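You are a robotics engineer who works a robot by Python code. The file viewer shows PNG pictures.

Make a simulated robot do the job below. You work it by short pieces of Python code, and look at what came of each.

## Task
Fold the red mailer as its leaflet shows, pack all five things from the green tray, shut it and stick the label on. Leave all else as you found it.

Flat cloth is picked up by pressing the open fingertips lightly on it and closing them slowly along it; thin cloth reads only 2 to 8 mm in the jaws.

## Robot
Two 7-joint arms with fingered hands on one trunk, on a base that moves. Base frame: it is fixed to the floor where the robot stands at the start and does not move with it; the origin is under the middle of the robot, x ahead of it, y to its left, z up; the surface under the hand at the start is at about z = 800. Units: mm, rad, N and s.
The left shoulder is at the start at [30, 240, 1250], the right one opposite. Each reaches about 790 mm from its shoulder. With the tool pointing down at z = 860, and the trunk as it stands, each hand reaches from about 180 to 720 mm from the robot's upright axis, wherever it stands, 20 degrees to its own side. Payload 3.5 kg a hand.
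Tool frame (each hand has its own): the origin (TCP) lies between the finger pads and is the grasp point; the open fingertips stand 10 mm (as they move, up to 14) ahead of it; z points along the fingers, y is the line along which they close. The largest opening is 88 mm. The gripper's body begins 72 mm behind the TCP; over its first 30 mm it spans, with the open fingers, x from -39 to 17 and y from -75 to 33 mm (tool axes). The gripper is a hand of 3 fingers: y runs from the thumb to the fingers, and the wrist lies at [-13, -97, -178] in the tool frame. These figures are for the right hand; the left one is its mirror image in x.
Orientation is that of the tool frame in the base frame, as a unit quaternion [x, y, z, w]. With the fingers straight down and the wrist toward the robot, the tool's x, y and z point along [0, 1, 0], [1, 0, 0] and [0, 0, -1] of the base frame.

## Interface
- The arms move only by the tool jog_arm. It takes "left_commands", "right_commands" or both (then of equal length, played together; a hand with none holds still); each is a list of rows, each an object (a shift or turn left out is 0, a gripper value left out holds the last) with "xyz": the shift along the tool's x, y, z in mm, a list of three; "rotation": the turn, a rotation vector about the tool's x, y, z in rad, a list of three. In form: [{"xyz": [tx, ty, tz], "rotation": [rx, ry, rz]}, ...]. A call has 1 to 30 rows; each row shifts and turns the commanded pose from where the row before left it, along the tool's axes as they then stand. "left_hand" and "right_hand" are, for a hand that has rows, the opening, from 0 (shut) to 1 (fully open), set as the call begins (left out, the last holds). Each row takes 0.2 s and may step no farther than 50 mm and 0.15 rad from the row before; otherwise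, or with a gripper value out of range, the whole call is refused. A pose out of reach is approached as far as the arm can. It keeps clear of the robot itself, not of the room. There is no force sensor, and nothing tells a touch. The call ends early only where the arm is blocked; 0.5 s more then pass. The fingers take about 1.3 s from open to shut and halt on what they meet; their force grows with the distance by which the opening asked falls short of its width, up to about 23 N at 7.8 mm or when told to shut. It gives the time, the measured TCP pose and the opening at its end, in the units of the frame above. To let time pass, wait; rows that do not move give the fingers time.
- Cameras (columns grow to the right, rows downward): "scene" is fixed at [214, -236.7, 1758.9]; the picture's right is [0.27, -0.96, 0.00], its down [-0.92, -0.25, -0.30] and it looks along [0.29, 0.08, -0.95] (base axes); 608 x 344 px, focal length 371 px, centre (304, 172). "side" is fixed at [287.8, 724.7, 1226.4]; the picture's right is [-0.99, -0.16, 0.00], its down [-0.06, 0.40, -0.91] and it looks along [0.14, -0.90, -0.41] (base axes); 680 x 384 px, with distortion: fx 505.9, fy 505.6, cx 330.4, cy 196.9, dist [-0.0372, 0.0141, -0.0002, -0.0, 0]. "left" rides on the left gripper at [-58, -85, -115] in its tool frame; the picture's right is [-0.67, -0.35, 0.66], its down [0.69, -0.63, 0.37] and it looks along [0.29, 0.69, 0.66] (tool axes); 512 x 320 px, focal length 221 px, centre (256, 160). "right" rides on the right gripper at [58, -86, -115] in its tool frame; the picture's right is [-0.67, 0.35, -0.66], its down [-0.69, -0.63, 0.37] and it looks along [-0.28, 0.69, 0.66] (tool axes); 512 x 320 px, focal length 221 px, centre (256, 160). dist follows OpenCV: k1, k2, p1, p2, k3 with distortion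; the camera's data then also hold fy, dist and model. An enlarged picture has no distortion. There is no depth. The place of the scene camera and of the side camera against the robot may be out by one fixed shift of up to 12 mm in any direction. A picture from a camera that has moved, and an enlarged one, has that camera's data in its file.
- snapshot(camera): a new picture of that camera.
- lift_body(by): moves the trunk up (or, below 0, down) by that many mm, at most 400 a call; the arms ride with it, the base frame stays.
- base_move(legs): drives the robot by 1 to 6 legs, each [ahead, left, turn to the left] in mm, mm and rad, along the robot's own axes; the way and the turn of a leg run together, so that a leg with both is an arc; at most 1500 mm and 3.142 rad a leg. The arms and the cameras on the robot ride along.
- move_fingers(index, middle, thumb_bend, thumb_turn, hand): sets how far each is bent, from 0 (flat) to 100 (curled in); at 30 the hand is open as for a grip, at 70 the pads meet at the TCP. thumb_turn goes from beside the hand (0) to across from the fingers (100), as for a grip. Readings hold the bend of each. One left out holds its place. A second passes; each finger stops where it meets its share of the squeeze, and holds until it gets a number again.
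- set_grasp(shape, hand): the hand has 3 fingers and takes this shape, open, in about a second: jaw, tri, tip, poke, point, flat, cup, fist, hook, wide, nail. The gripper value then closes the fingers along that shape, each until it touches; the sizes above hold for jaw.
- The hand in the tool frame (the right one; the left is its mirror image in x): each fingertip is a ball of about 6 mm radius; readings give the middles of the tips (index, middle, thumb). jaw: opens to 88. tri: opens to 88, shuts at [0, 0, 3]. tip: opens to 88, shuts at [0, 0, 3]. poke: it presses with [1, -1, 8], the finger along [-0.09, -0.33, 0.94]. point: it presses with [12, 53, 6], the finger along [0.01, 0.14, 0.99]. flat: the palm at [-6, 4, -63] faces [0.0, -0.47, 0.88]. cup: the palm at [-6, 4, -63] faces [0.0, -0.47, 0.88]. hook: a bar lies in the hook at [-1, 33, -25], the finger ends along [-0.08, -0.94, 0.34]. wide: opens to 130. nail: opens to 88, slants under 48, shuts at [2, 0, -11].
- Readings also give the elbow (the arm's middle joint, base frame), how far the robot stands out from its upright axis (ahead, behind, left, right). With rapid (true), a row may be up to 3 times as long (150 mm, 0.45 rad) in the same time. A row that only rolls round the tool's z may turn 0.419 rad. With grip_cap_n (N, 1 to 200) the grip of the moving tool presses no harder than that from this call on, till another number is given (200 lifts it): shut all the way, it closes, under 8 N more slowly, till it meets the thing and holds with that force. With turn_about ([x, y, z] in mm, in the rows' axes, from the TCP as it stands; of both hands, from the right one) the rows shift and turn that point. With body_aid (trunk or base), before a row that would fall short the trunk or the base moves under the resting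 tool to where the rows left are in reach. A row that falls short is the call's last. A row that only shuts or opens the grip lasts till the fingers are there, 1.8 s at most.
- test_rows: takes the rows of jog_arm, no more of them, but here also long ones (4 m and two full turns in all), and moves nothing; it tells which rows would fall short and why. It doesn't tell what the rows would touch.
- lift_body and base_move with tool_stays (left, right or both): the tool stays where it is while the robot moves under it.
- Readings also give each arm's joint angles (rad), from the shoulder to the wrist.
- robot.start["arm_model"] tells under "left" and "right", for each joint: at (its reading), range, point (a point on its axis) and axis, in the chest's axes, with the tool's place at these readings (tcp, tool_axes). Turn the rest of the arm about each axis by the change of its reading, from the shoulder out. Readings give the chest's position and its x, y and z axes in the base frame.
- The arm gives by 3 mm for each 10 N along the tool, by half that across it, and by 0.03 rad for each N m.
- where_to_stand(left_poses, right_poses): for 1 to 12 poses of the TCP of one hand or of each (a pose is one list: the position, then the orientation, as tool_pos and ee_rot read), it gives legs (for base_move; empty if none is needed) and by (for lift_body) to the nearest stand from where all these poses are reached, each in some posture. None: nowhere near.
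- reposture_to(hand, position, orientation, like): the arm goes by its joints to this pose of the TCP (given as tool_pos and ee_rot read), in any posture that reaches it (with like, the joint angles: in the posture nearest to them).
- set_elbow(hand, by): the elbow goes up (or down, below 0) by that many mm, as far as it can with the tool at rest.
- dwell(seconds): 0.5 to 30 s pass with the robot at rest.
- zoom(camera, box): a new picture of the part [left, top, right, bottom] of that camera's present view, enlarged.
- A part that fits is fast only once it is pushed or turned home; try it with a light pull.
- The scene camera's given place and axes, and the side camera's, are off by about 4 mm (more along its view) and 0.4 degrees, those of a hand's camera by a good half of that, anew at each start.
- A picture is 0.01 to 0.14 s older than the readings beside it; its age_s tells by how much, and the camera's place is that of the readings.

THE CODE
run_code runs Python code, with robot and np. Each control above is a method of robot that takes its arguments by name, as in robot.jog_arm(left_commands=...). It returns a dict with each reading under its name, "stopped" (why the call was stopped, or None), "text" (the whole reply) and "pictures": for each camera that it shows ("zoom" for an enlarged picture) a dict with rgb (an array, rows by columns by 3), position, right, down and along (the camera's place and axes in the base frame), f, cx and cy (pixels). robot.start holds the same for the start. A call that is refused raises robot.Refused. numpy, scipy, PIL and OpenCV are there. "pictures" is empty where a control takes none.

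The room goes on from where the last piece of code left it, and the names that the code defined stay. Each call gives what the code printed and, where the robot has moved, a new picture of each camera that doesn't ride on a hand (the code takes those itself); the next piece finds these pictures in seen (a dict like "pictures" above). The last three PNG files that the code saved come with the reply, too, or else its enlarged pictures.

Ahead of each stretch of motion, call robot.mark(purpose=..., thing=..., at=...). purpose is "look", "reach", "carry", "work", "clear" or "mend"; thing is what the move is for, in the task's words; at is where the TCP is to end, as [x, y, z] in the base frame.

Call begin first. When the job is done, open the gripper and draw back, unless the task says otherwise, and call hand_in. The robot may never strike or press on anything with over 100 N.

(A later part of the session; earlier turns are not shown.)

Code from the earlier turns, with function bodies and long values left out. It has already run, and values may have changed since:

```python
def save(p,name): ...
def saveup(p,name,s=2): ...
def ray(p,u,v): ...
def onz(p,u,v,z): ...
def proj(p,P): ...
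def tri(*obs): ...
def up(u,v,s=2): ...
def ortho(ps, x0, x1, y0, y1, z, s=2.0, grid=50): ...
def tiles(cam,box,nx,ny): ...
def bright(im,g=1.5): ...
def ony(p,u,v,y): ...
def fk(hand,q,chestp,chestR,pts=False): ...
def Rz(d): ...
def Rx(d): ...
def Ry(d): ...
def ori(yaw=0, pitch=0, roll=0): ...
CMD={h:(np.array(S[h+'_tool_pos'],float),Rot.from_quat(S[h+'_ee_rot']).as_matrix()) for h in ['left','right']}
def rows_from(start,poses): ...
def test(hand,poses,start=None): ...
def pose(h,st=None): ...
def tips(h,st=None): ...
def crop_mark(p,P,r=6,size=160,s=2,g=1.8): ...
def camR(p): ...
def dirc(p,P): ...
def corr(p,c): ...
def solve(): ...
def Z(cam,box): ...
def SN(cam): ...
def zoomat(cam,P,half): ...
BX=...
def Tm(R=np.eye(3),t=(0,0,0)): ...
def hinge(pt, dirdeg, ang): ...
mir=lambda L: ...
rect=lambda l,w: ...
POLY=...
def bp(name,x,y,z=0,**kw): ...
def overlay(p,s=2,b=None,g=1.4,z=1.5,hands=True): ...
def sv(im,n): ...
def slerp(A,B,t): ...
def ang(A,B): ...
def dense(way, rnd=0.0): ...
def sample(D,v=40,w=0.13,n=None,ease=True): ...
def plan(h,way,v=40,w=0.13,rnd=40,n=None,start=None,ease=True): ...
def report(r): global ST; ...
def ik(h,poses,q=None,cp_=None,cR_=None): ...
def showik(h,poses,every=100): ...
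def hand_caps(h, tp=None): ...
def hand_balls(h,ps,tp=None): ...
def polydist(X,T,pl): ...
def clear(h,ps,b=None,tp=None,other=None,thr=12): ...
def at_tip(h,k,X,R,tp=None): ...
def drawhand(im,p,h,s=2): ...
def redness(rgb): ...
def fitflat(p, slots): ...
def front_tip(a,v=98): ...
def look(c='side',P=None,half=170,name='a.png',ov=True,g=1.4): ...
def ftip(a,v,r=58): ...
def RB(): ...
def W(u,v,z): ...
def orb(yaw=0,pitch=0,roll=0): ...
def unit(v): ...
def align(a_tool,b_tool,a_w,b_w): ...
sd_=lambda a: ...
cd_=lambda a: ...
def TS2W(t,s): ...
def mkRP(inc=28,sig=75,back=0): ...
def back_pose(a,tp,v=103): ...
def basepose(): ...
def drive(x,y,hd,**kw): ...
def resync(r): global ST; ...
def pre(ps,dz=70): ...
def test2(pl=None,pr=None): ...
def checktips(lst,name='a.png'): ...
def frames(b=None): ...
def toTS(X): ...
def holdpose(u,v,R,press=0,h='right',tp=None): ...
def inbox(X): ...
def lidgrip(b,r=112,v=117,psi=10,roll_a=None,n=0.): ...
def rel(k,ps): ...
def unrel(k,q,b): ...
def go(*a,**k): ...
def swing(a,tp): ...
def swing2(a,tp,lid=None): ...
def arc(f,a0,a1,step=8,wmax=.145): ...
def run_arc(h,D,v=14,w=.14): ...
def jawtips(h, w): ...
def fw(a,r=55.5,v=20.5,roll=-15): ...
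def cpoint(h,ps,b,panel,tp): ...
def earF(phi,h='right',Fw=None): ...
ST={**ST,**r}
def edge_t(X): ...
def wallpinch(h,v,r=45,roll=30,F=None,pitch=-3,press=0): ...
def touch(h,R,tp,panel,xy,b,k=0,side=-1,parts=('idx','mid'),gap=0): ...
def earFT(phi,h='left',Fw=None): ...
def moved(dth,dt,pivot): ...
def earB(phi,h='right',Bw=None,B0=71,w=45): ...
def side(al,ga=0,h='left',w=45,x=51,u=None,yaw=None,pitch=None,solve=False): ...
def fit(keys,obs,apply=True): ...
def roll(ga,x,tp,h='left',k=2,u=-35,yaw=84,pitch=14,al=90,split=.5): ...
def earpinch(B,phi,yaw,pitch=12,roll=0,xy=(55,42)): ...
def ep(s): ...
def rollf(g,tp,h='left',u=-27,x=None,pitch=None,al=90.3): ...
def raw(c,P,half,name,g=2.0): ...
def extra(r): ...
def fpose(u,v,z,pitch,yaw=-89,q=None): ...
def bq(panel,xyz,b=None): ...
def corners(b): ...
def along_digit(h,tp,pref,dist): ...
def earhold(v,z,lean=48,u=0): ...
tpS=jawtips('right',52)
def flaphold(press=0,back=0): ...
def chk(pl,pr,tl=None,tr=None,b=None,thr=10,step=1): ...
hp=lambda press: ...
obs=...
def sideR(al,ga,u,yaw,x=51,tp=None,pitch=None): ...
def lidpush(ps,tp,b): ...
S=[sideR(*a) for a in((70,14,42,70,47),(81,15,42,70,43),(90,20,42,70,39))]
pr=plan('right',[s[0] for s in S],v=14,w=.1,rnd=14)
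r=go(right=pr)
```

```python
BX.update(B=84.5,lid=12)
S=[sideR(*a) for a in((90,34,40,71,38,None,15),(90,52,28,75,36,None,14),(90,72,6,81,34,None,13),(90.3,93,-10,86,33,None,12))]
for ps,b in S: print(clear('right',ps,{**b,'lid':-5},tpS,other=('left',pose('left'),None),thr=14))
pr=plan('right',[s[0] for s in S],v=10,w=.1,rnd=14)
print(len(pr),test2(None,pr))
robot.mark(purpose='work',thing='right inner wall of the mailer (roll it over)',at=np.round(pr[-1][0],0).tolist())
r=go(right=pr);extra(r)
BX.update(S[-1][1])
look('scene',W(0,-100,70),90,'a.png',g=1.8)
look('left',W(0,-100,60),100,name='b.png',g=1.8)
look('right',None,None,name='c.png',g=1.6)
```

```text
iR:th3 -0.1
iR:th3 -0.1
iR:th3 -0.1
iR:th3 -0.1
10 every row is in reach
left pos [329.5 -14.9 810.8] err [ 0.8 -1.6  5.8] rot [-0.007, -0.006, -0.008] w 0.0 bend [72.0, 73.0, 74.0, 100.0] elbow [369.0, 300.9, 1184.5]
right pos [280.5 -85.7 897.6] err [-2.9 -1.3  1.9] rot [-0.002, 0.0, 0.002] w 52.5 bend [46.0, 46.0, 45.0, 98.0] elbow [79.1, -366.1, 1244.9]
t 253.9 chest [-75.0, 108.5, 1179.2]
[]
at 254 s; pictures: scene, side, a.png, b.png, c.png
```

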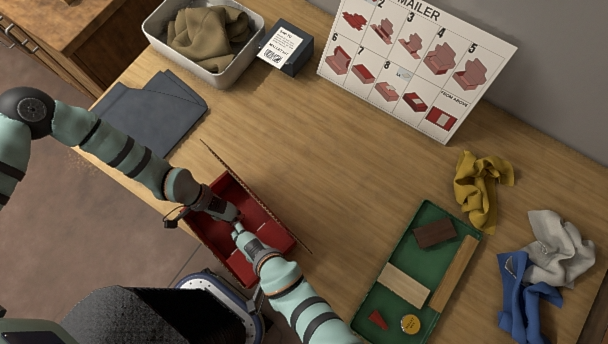

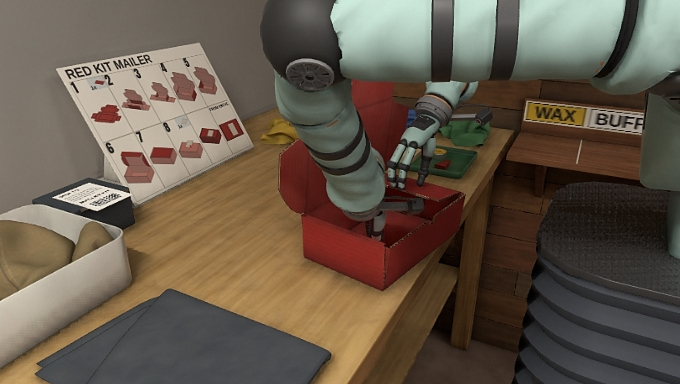

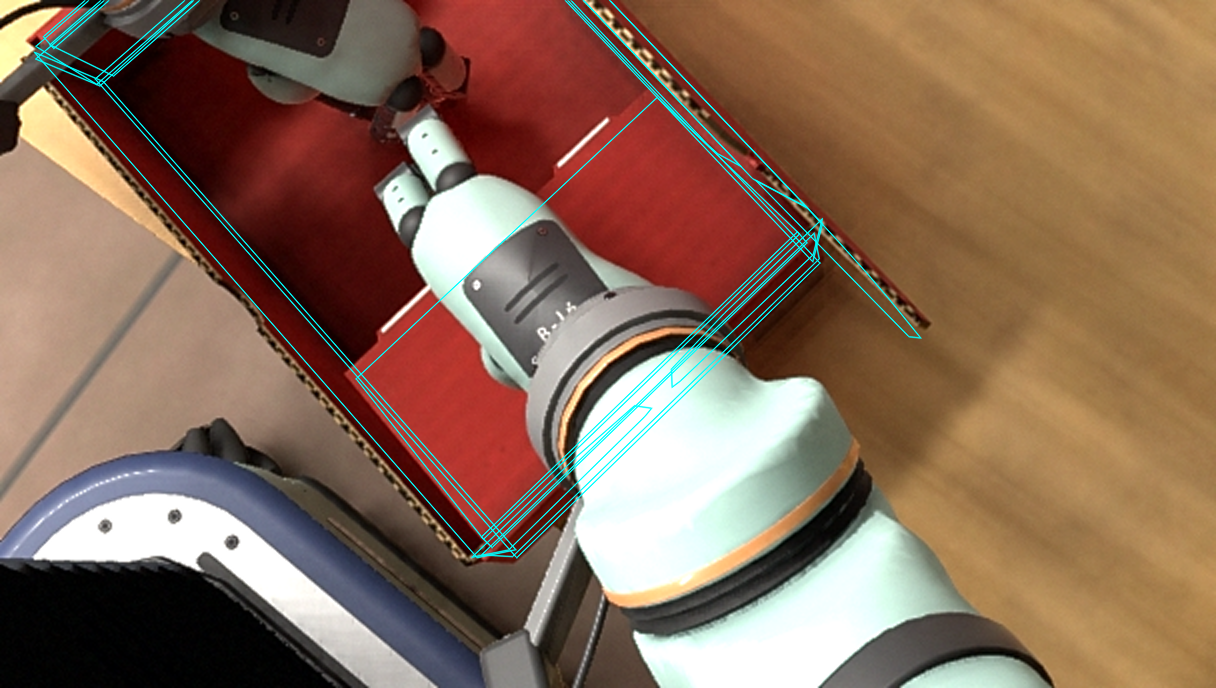

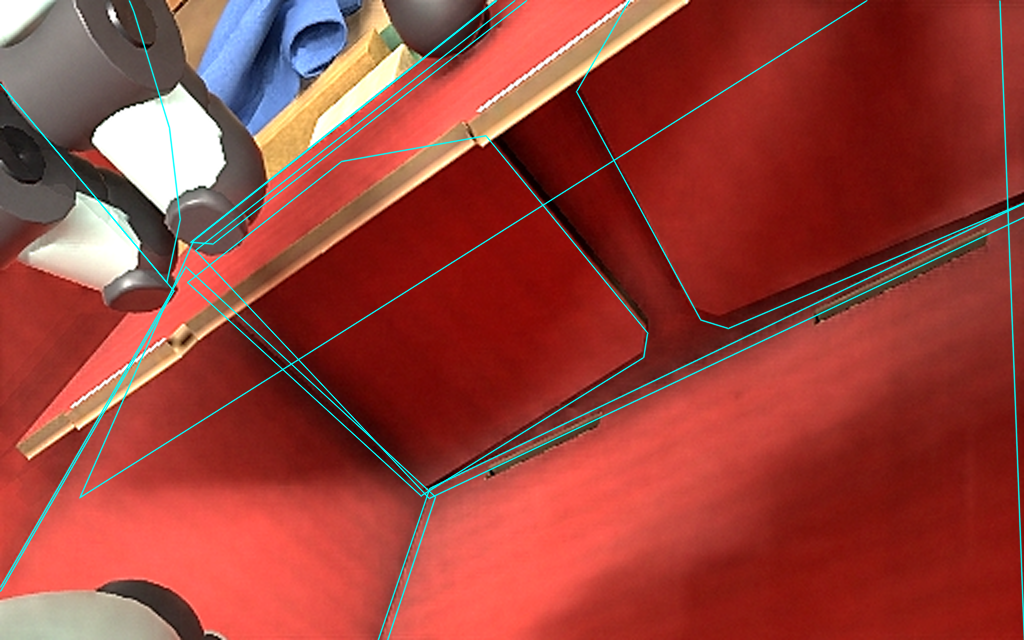

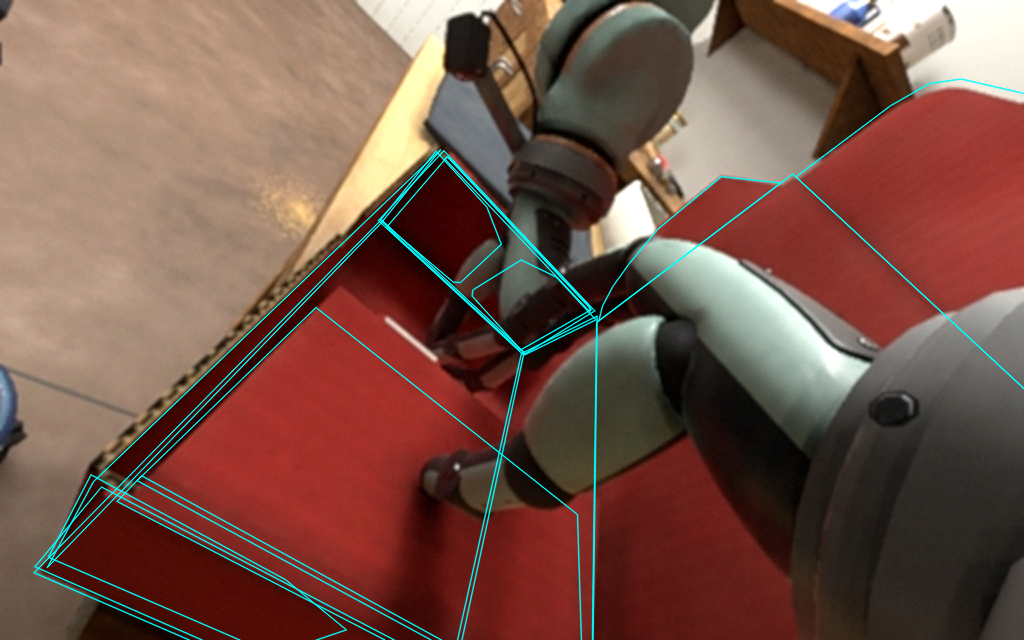

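```python
robot.mark(purpose='work',thing='right inner wall of the mailer (roll it down)',at=np.round(W(-12,-62,82),0).tolist())
r=robot.move_fingers(index=68,middle=68,hand='right');report(r);extra(r)
tpR=np.array(ST['right_fingertips']);print(tpR,[np.round(inbox(t),1).tolist() for t in tips('right')])
def rollR(g,tp,x=None,pitch=None,u=-10):
    x=np.interp(g,[90,125,180],[55,54,53]) if x is None else x
    pitch=np.interp(g,[90,115,135,180],[-8,-7,2,8]) if pitch is None else pitch
    R=orb(np.interp(g,[90,150],[87,90]),pitch,0);sp=np.interp(g,[90,180],[.55,.5]);b={'oR':90.3,'sR':g*sp,'iR':g*(1-sp)}
    return (bp('iR',x,u,-7.7,**b)-R@np.mean(tp[:2],0),R),b
for g,p_ in((86,2),(90,-6),(96,-9)):
    ps,b=rollR(g,tpR,pitch=p_);print(g,[np.round(inbox(ps[0]+ps[1]@t),0).tolist() for t in tpR],clear('right',ps,{**b,'lid':8},tpR,other=('left',pose('left'),None),thr=25))
```

```text
left pos [329.5 -14.9 810.8] err [ 0.8 -1.6  5.8] rot [-0.007, -0.006, -0.008] w 0.0 bend [72.0, 73.0, 74.0, 100.0] elbow [371.9, 301.5, 1187.8]
right pos [280.4 -85.4 897.6] err [-3.  -1.   1.9] rot [-0.002, 0.0, 0.002] w 24.8 bend [68.0, 68.0, 49.0, 99.0] elbow [79.1, -366.1, 1244.9]
t 255.0 chest [-75.1, 108.6, 1179.2]
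[]
[[  5.7   7.7   2.7]
 [ -9.6   8.4   2.2]
 [  1.  -31.    2. ]] [[-15.1, -47.3, 96.5], [0.2, -47.7, 97.2], [-13.0, -85.5, 89.2]]
86 [[-18.0, -63.0, 91.0], [-2.0, -64.0, 91.0], [-15.0, -102.0, 90.0]] eFR:th3 23.2; oR:th3 17.0; sR:th3 12.1; iR:idx3 -0.3
90 [[-18.0, -63.0, 87.0], [-2.0, -63.0, 87.0], [-15.0, -101.0, 91.0]] eFR:th3 24.9; oR:th3 18.7; sR:th3 13.9; iR:idx3 -0.2
96 [[-18.0, -62.0, 81.0], [-2.0, -62.0, 81.0], [-15.0, -101.0, 87.0]] eFR:th3 22.5; oR:th3 17.1; sR:th3 12.3; iR:idx3 -0.2
at 255 s; pictures: scene, side
```

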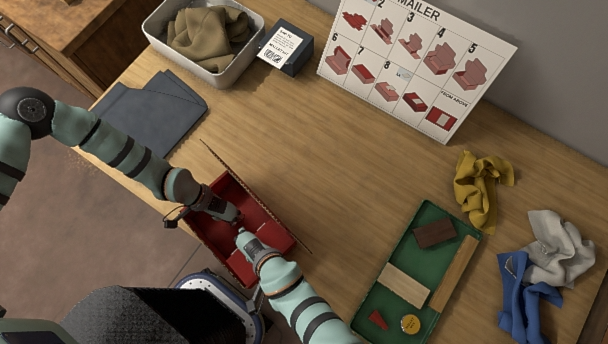

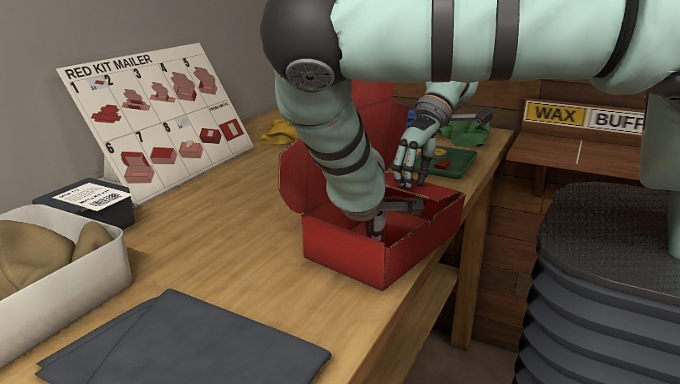

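```python
pr=plan('right',[rollR(84,tpR,x=57,pitch=3)[0],rollR(94,tpR,x=56,pitch=-9)[0]],v=8,w=.09,rnd=5)
print(len(pr))
r=go(right=pr,quiet=True)
r=robot.move_fingers(thumb_bend=2,hand='right');report(r);extra(r)
tpR=np.array(ST['right_fingertips']);print(tpR,[np.round(inbox(t),1).tolist() for t in tips('right')])
BX.update(rollR(92,tpR)[1])
look('scene',W(0,-100,70),90,'a.png',g=1.8)
look('left',W(0,-90,60),100,name='b.png',g=1.8)
for g in(100,115,130,145,160,172,180):
    ps,b=rollR(g,tpR);print(g,[np.round(inbox(ps[0]+ps[1]@t),0).tolist() for t in tpR],clear('right',ps,{**b,'lid':8},tpR,other=('left',pose('left'),None),thr=12))
```

```text
6
left pos [329.6 -14.7 810.9] err [ 0.9 -1.4  5.9] rot [-0.009, -0.006, -0.008] w 0.0 bend [72.0, 73.0, 74.0, 100.0] elbow [371.9, 301.5, 1187.8]
right pos [269.8 -96.3 887.9] err [-2.  -1.   1.5] rot [0.001, 0.001, -0.0] w 59.0 bend [67.0, 68.0, 0.0, 100.0] elbow [132.5, -258.2, 1328.9]
t 257.9 chest [-73.7, 108.4, 1179.3]
[]
[[  5.2   8.2   3.5]
 [ -9.1   8.5   2.7]
 [ -3.9 -63.8  -5.9]] [[-18.4, -62.7, 83.2], [-4.1, -63.0, 83.9], [-12.7, -132.7, 103.7]]
100 [[-17.0, -62.0, 76.0], [-3.0, -62.0, 77.0], [-11.0, -133.0, 95.0]] iR:idx3 -0.4
115 [[-17.0, -65.0, 62.0], [-3.0, -65.0, 62.0], [-10.0, -135.0, 80.0]] oR:th3 5.8; sR:th3 6.1; iR:idx3 -0.3
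130 [[-17.0, -71.0, 48.0], [-3.0, -71.0, 49.0], [-9.0, -143.0, 58.0]] oR:th2 6.6; sR:th2 6.9; iR:idx3 -0.3
145 [[-17.0, -80.0, 37.0], [-3.0, -80.0, 38.0], [-8.0, -152.0, 42.0]] oR:th1 7.7; sR:th1 7.8; iR:idx3 -0.3
160 [[-17.0, -91.0, 28.0], [-3.0, -91.0, 29.0], [-8.0, -164.0, 31.0]] iR:idx3 -0.2
172 [[-17.0, -102.0, 24.0], [-3.0, -101.0, 25.0], [-8.0, -174.0, 24.0]] eFR:idx3 10.9; iR:idx3 -0.2
180 [[-17.0, -109.0, 22.0], [-3.0, -109.0, 23.0], [-8.0, -182.0, 21.0]] eBR:mid3 7.3; eFR:idx3 3.6; oR:idx3 5.9; sR:idx1 6.3; iR:idx3 -0.1
at 258 s; pictures: scene, side, a.png, b.png
```

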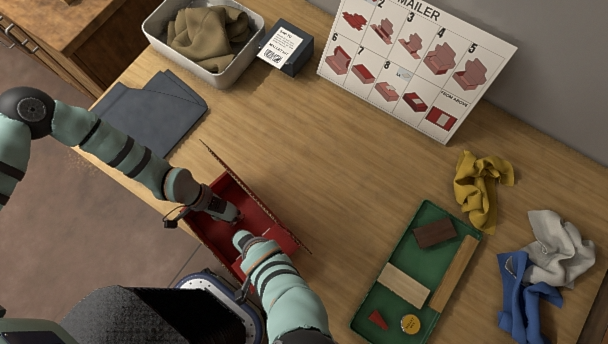

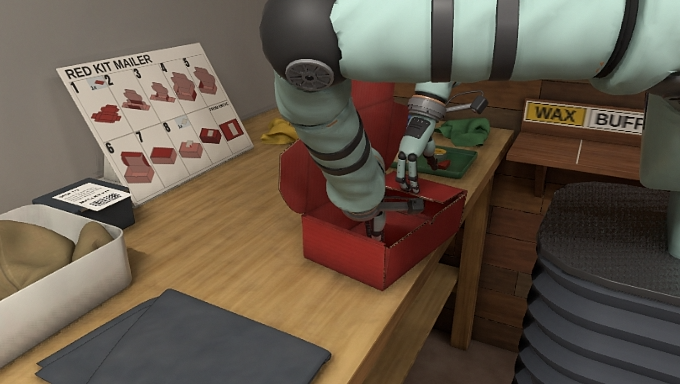

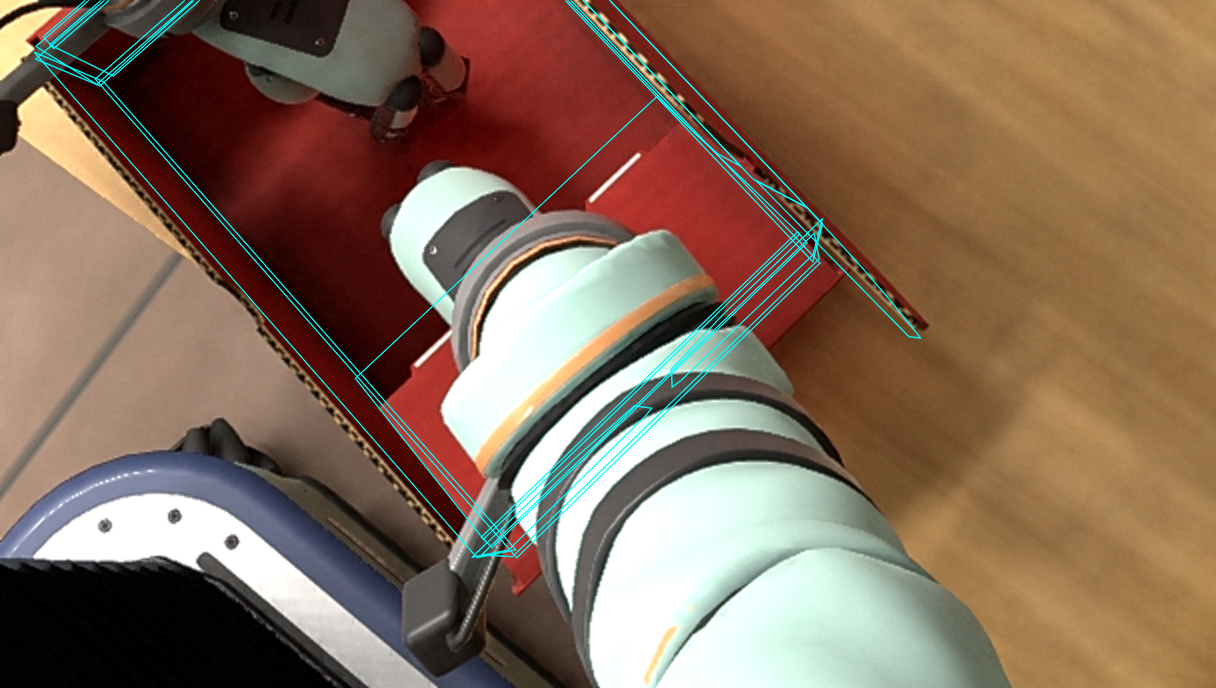

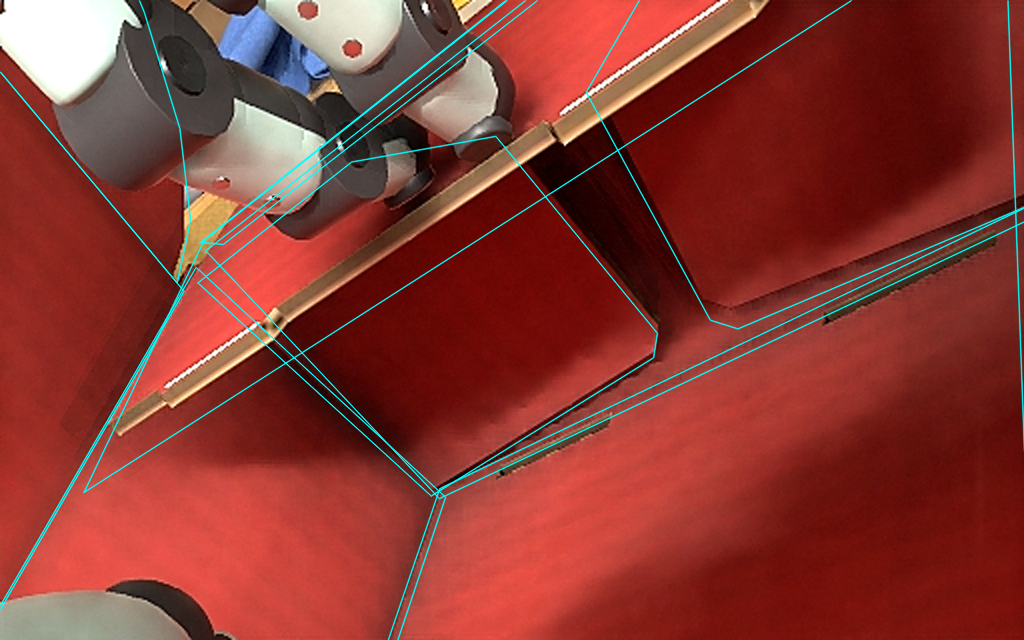

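```python
raw('left',W(-10,-62,80),30,'b.png',g=1.8)
raw('scene',W(0,-100,70),90,'a.png',g=1.8)
raw('right',W(-45,-110,70),65,'c.png',g=1.8)
```

```text
at 258 s; pictures: b.png, a.png, c.png
```

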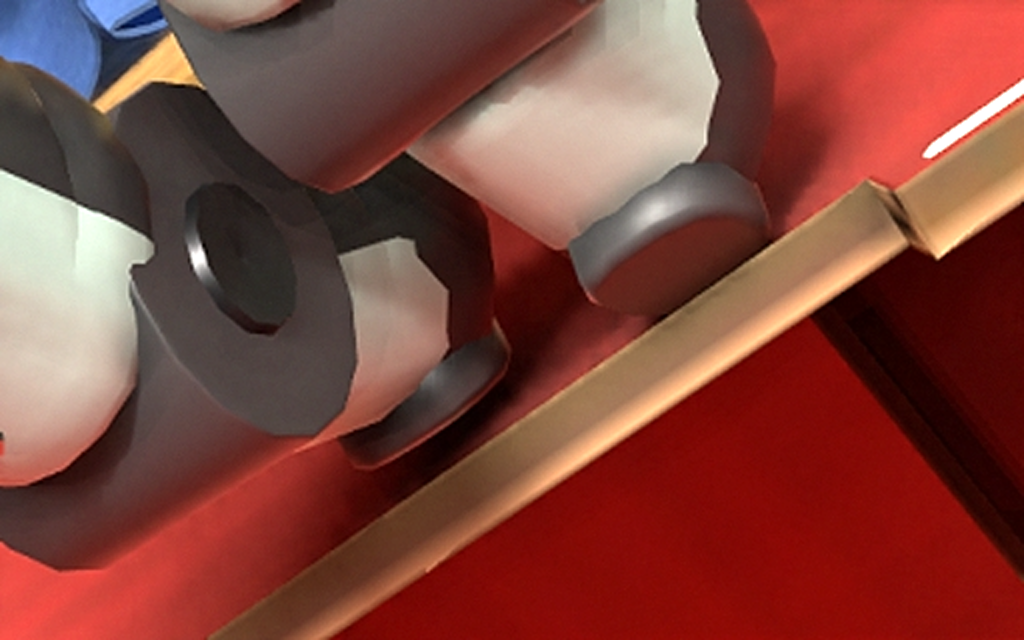

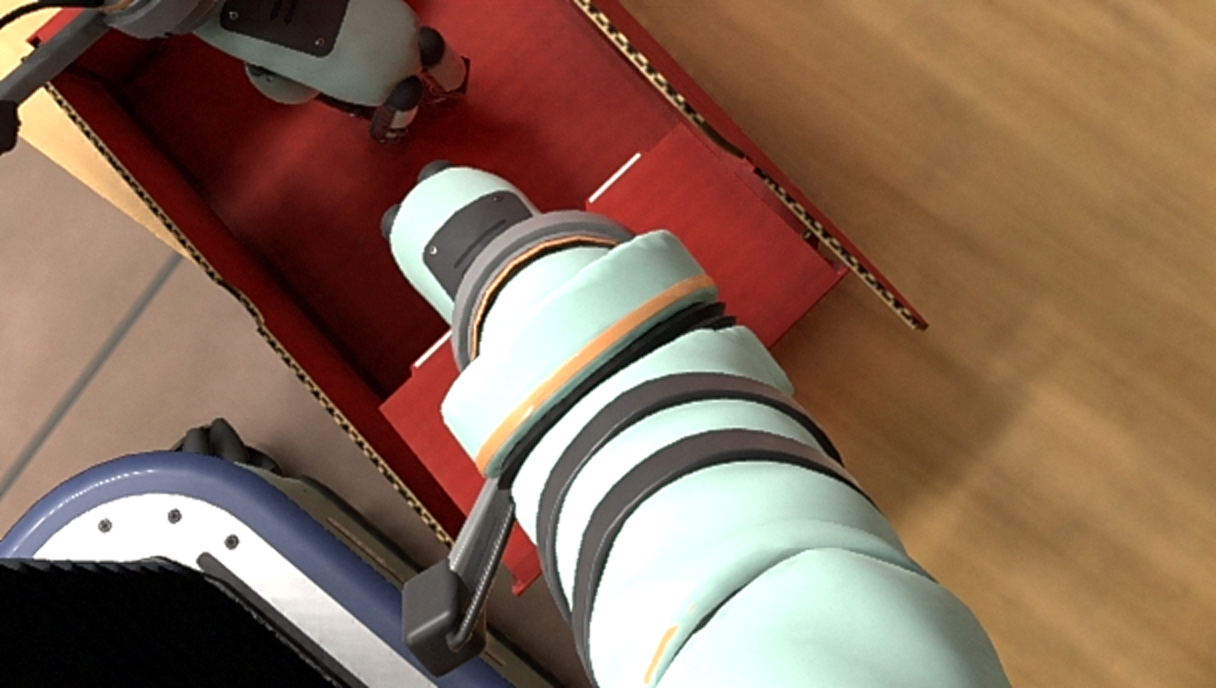

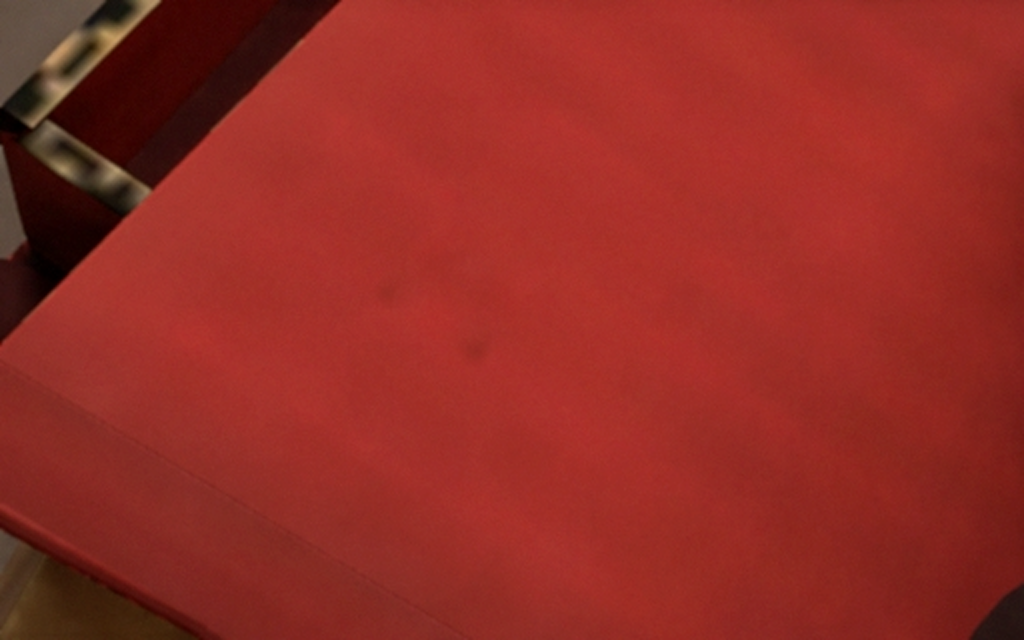

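```python
P,R=CMD['right'];qR=tpR[:2].mean(0);Xc=P+R@qR
R2=orb(87,3,0);tg=(Xc+np.array([0,0,-1.5])-R2@qR,R2)
robot.mark(purpose='mend',thing='right side wall of the mailer (upright again)',at=np.round(tg[0],0).tolist())
r=go(right=plan('right',[tg],v=8,w=.08),quiet=True)
r=robot.move_fingers(index=57,middle=57,hand='right');report(r)
tpR=np.array(ST['right_fingertips']);print(tpR,[np.round(inbox(t),1).tolist() for t in tips('right')])
raw('left',W(-10,-58,80),45,'b.png',g=1.8)
look('scene',W(0,-100,70),90,'a.png',g=1.8)
```

```text
left pos [329.6 -14.7 810.8] err [ 0.9 -1.4  5.8] rot [-0.007, -0.008, -0.008] w 0.0 bend [72.0, 73.0, 74.0, 100.0] elbow [367.5, 300.6, 1185.2]
right pos [269.6 -97.4 884.6] err [-1.8 -1.5  1.4] rot [-0.004, 0.0, 0.001] w 70.6 bend [56.0, 56.0, 0.0, 100.0] elbow [98.1, -334.2, 1278.0]
t 260.5 chest [-75.4, 108.9, 1179.5]
[[  5.3  20.    4.5]
 [ -9.5  21.    3.9]
 [ -8.9 -63.4  -5.4]] [[-17.4, -51.1, 81.1], [-2.6, -50.9, 81.7], [-7.6, -135.5, 86.9]]
at 261 s; pictures: scene, side, b.png, a.png
```

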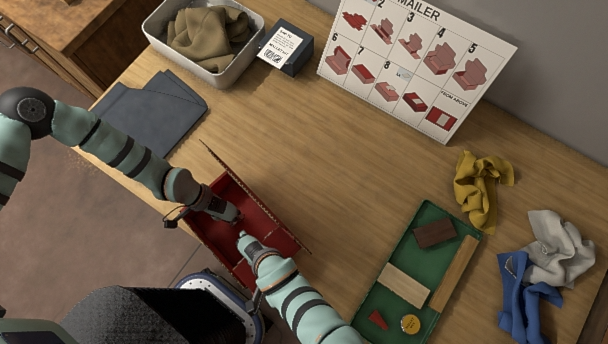

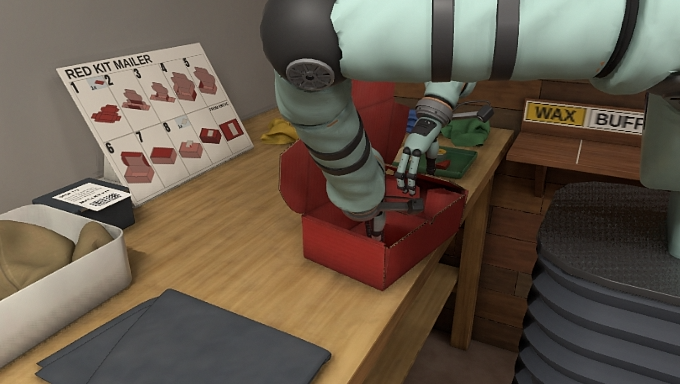

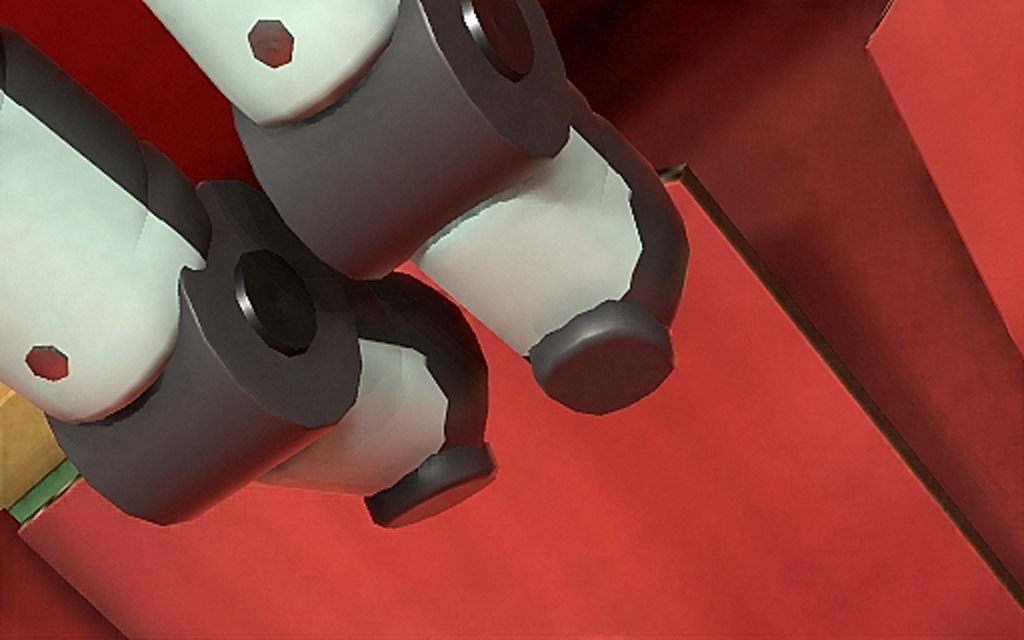

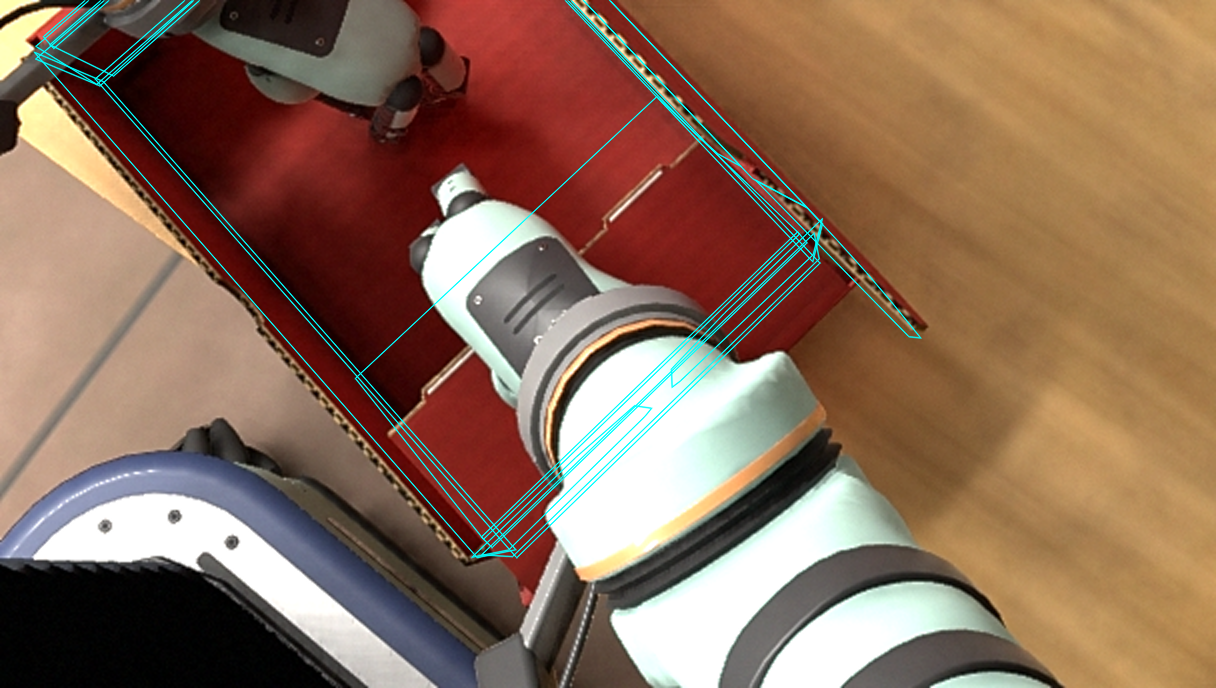

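```python
raw('scene',W(0,-100,70),90,'a.png',g=1.8)
raw('side',W(-10,-100,80),90,'b.png',g=1.6)
look('right',None,None,name='c.png',g=1.6,ov=False)
```

```text
at 261 s; pictures: a.png, b.png, c.png
```

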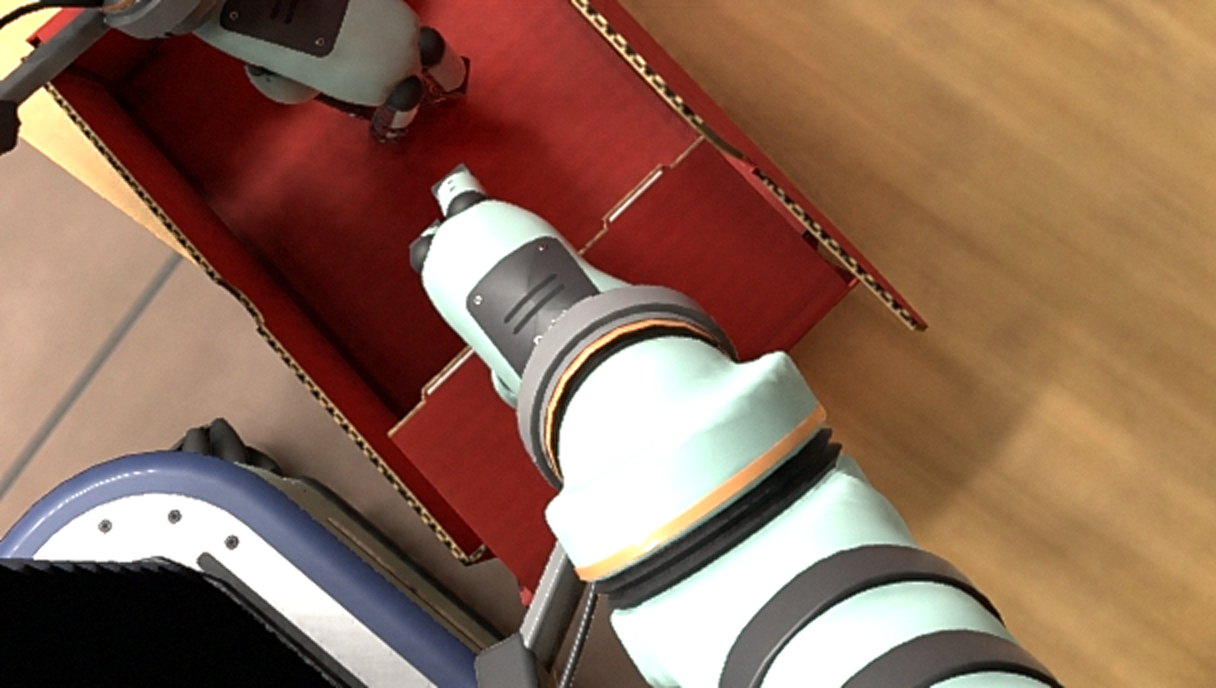

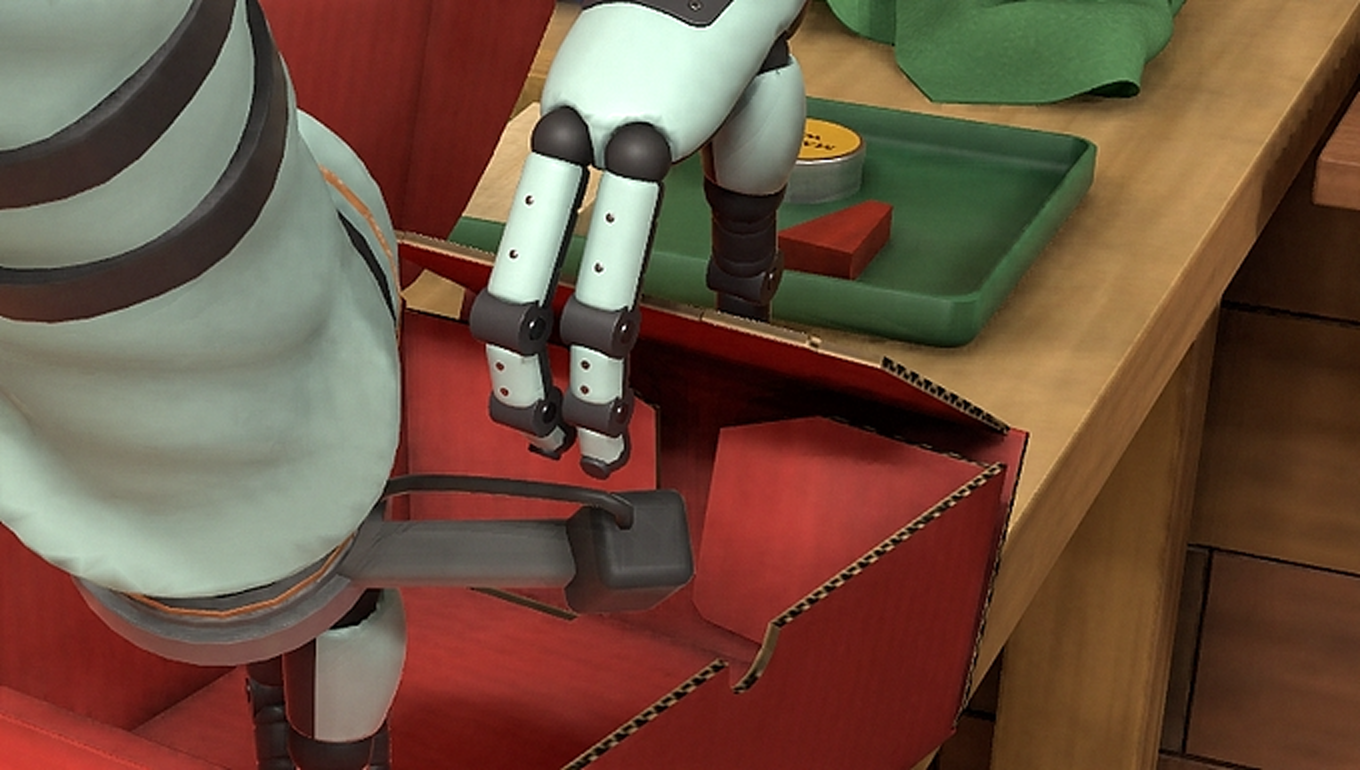

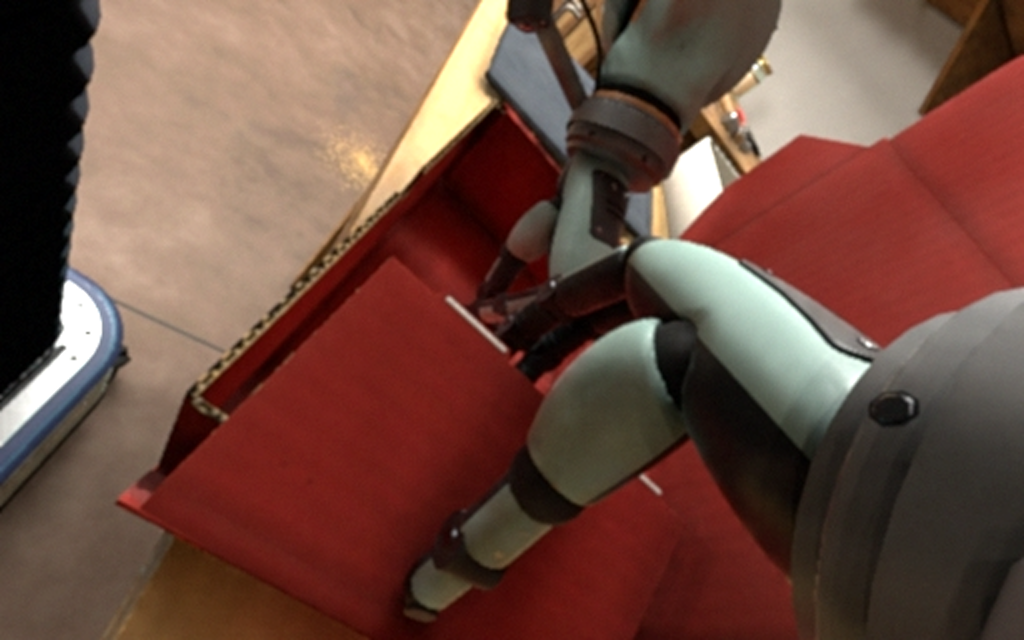

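```python
obs=[('a','iR',(71,-70.5,0),(389,433)),('a','iR',(71,70.5,0),(702,139)),('a','oR',(74,-77.5,0),(526,604)),('a','F',(73,120.3,0),(468,560)),('a','oL',(74,77.5,-1.5),(28,43)),('a','flR',(63,120,0),(922,330)),
('b','iR',(71,-70.5,0),(884,361)),('b','oR',(74,-77.5,0),(1027,432)),('b','F',(73,120.3,0),(999,468)),('b','iR',(0,-73.5,0),(1005,428)),
('c','iR',(71,-70.5,-1.5),(391,256)),('c','oR',(74,-77.5,-1.5),(117,502)),('c','F',(73,120.3,0),(193,393))]
fit(['x','y','th','F','lid','oR','sR','iR'],obs)
T=frames();q=(tips('right')[2]-T['iR'][:3,3])@T['iR'][:3,:3];print('thumb in panel',q)
print(np.round(inbox(bp('iR',71,0,0))),np.round(inbox(bp('iR',0,0,0))),[np.round(inbox(t),1).tolist() for t in tips('right')])
```

```text
{'x': 317.1, 'y': -41.9, 'th': -0.5319, 'F': 86.3, 'lid': 10.6, 'oR': 74.0, 'sR': 80.6, 'iR': -4.3} res mm [1.  0.7 0.4 1.1 0.9 2.  0.7 0.7 1.5 1.  1.8 2.6 1.4]
thumb in panel [ 7.4 -7.2 -9.3]
[ -0. -76. 110.] [   0. -138.   75.] [[-17.0, -51.5, 81.1], [-2.1, -51.3, 81.7], [-7.2, -135.9, 86.9]]
at 261 s; pictures: none, as the robot has not moved
```

```python
robot.mark(purpose='mend',thing='right inner wall of the mailer (roll it over again)',at=np.round(W(-10,-77,94),0).tolist())
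r=robot.move_fingers(index=38,middle=38,hand='right');ST.update(r)
tpR=np.array(ST['right_fingertips'])
R2=orb(87,11,0);tg=(W(-8,-134,93)-R2@tpR[2],R2)
print(clear('right',tg,{'lid':8},tpR,other=('left',pose('left'),None),thr=25))
r=go(right=plan('right',[tg],v=5,w=.07),quiet=True)
print([np.round(inbox(t),1).tolist() for t in tips('right')])
r=robot.move_fingers(thumb_bend=66,hand='right');report(r)
tpR=np.array(ST['right_fingertips']);print(tpR,[np.round(inbox(t),1).tolist() for t in tips('right')])
BX.update(oR=90,sR=50,iR=28)
look('scene',W(0,-100,70),90,'a.png',g=1.8)
look('right',None,None,name='c.png',g=1.6)
look('left',W(0,-90,60),100,name='b.png',g=1.8)
```

```text
oR:th3 15.0; sR:th3 10.6; iR:th3 5.7
[[-16.1, -33.3, 106.3], [-2.9, -33.8, 106.0], [-14.8, -137.5, 94.3]]
left pos [329.6 -14.7 810.8] err [ 0.9 -1.4  5.8] rot [-0.007, -0.006, -0.008] w 0.0 bend [72.0, 73.0, 74.0, 100.0] elbow [368.8, 302.8, 1182.8]
right pos [268.9 -99.7 902. ] err [-2.3 -0.9  1.7] rot [-0.001, 0.003, 0.004] w 84.9 bend [38.0, 38.0, 25.0, 98.0] elbow [66.0, -372.2, 1253.3]
t 264.6 chest [-75.4, 108.8, 1179.5]
[[  4.8  40.7   2.9]
 [ -8.4  40.7   3.2]
 [ -3.  -57.6  -2.9]] [[-15.0, -33.6, 106.8], [-1.8, -34.2, 106.5], [-12.0, -131.5, 94.0]]
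at 265 s; pictures: scene, side, a.png, c.png, b.png
```

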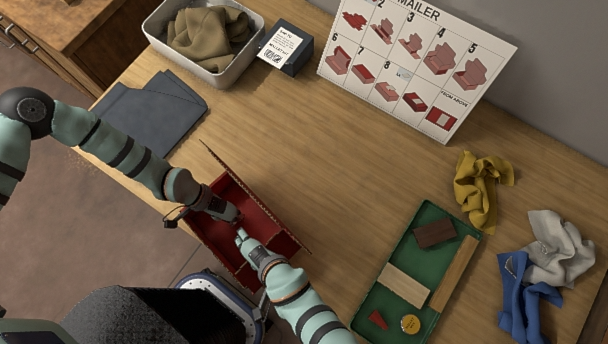

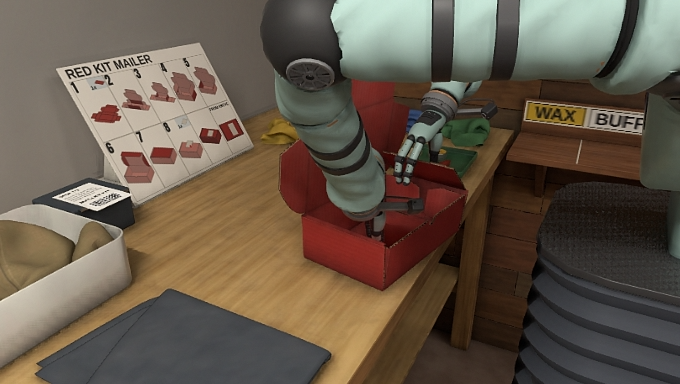

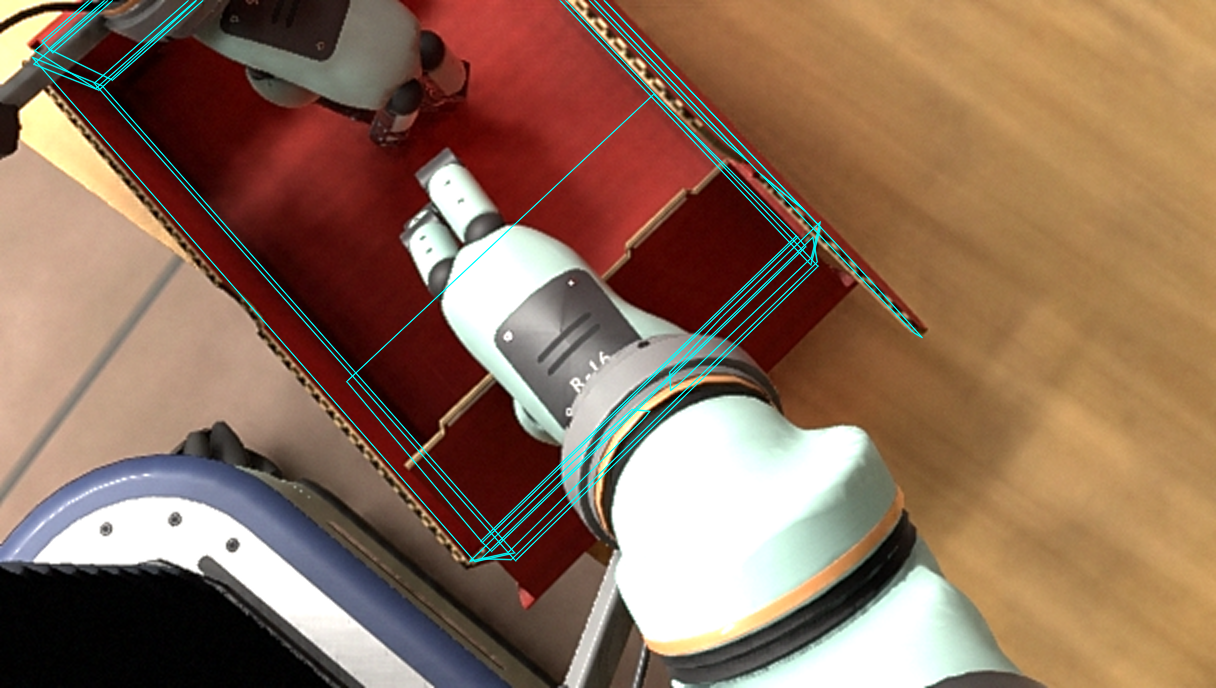

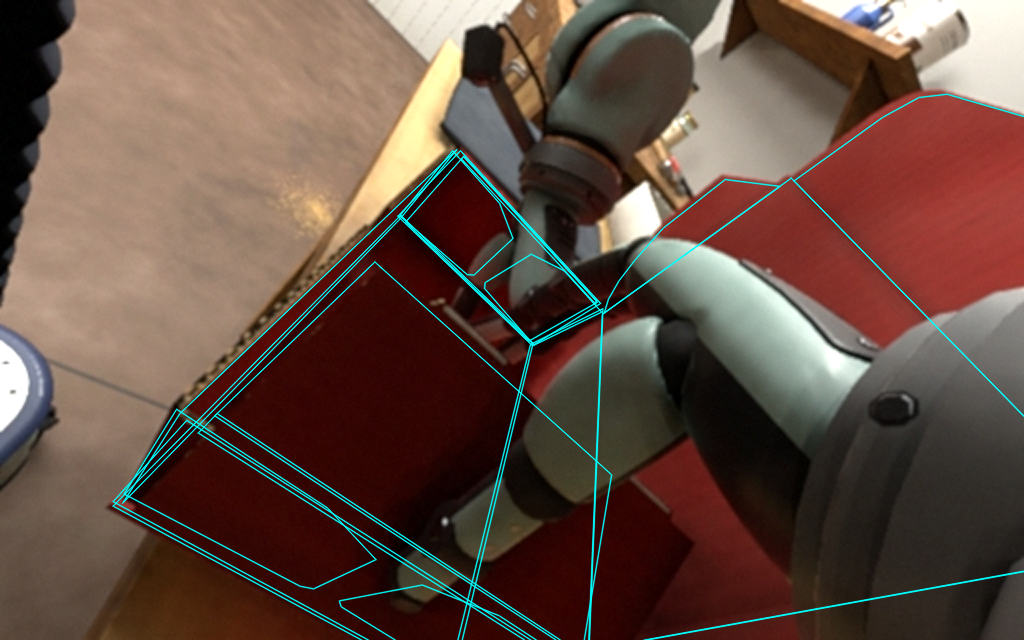

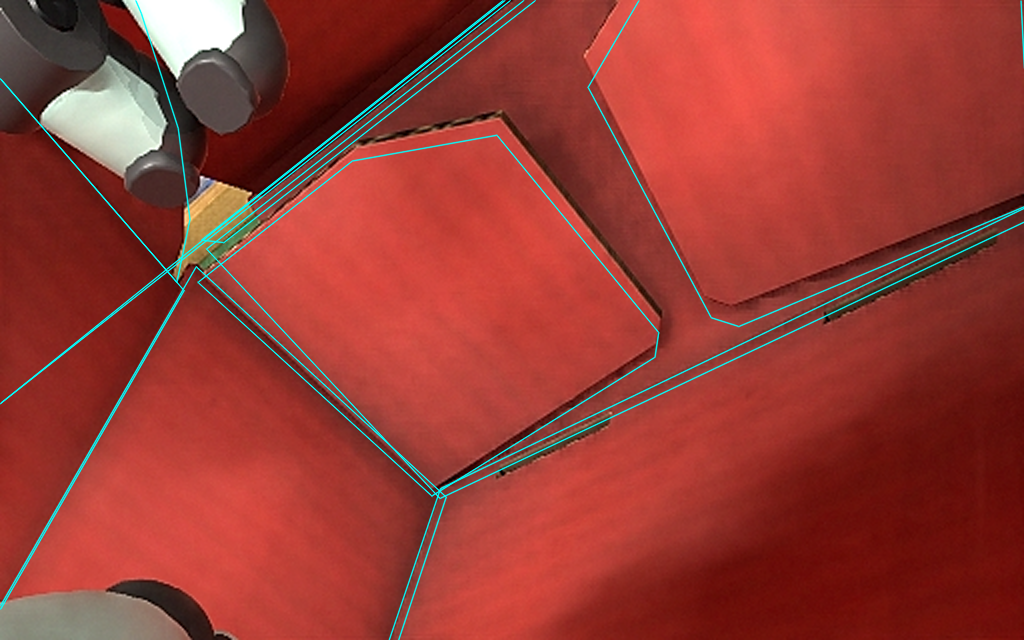

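```python
R2=orb(87,13,0);tg=(W(-6,-98,121),R2)
r=go(right=plan('right',[tg],v=8,w=.07)+[tg]*3)
tpR=np.array(ST['right_fingertips']);print(tpR,[np.round(inbox(t),1).tolist() for t in tips('right')])
raw('scene',W(0,-110,80),90,'a.png',g=1.8)
raw('side',W(-10,-110,90),90,'b.png',g=1.6)
```

```text
left pos [329.6 -14.7 810.8] err [ 0.9 -1.4  5.8] rot [-0.007, -0.006, -0.008] w 0.0 bend [72.0, 73.0, 74.0, 100.0] elbow [368.8, 302.8, 1182.8]
right pos [ 259.8 -124.4  921.6] err [-2.4 -1.1  0.6] rot [-0.004, 0.002, 0.002] w 80.1 bend [38.0, 38.0, 30.0, 99.0] elbow [38.8, -387.4, 1266.3]
t 266.5 chest [-75.3, 108.7, 1179.5]
[[  4.8  40.7   2.9]
 [ -8.4  40.7   3.2]
 [ -3.8 -54.3   0.2]] [[-10.3, -59.6, 127.7], [2.9, -60.2, 127.4], [-6.3, -153.2, 109.5]]
at 267 s; pictures: scene, side, a.png, b.png
```

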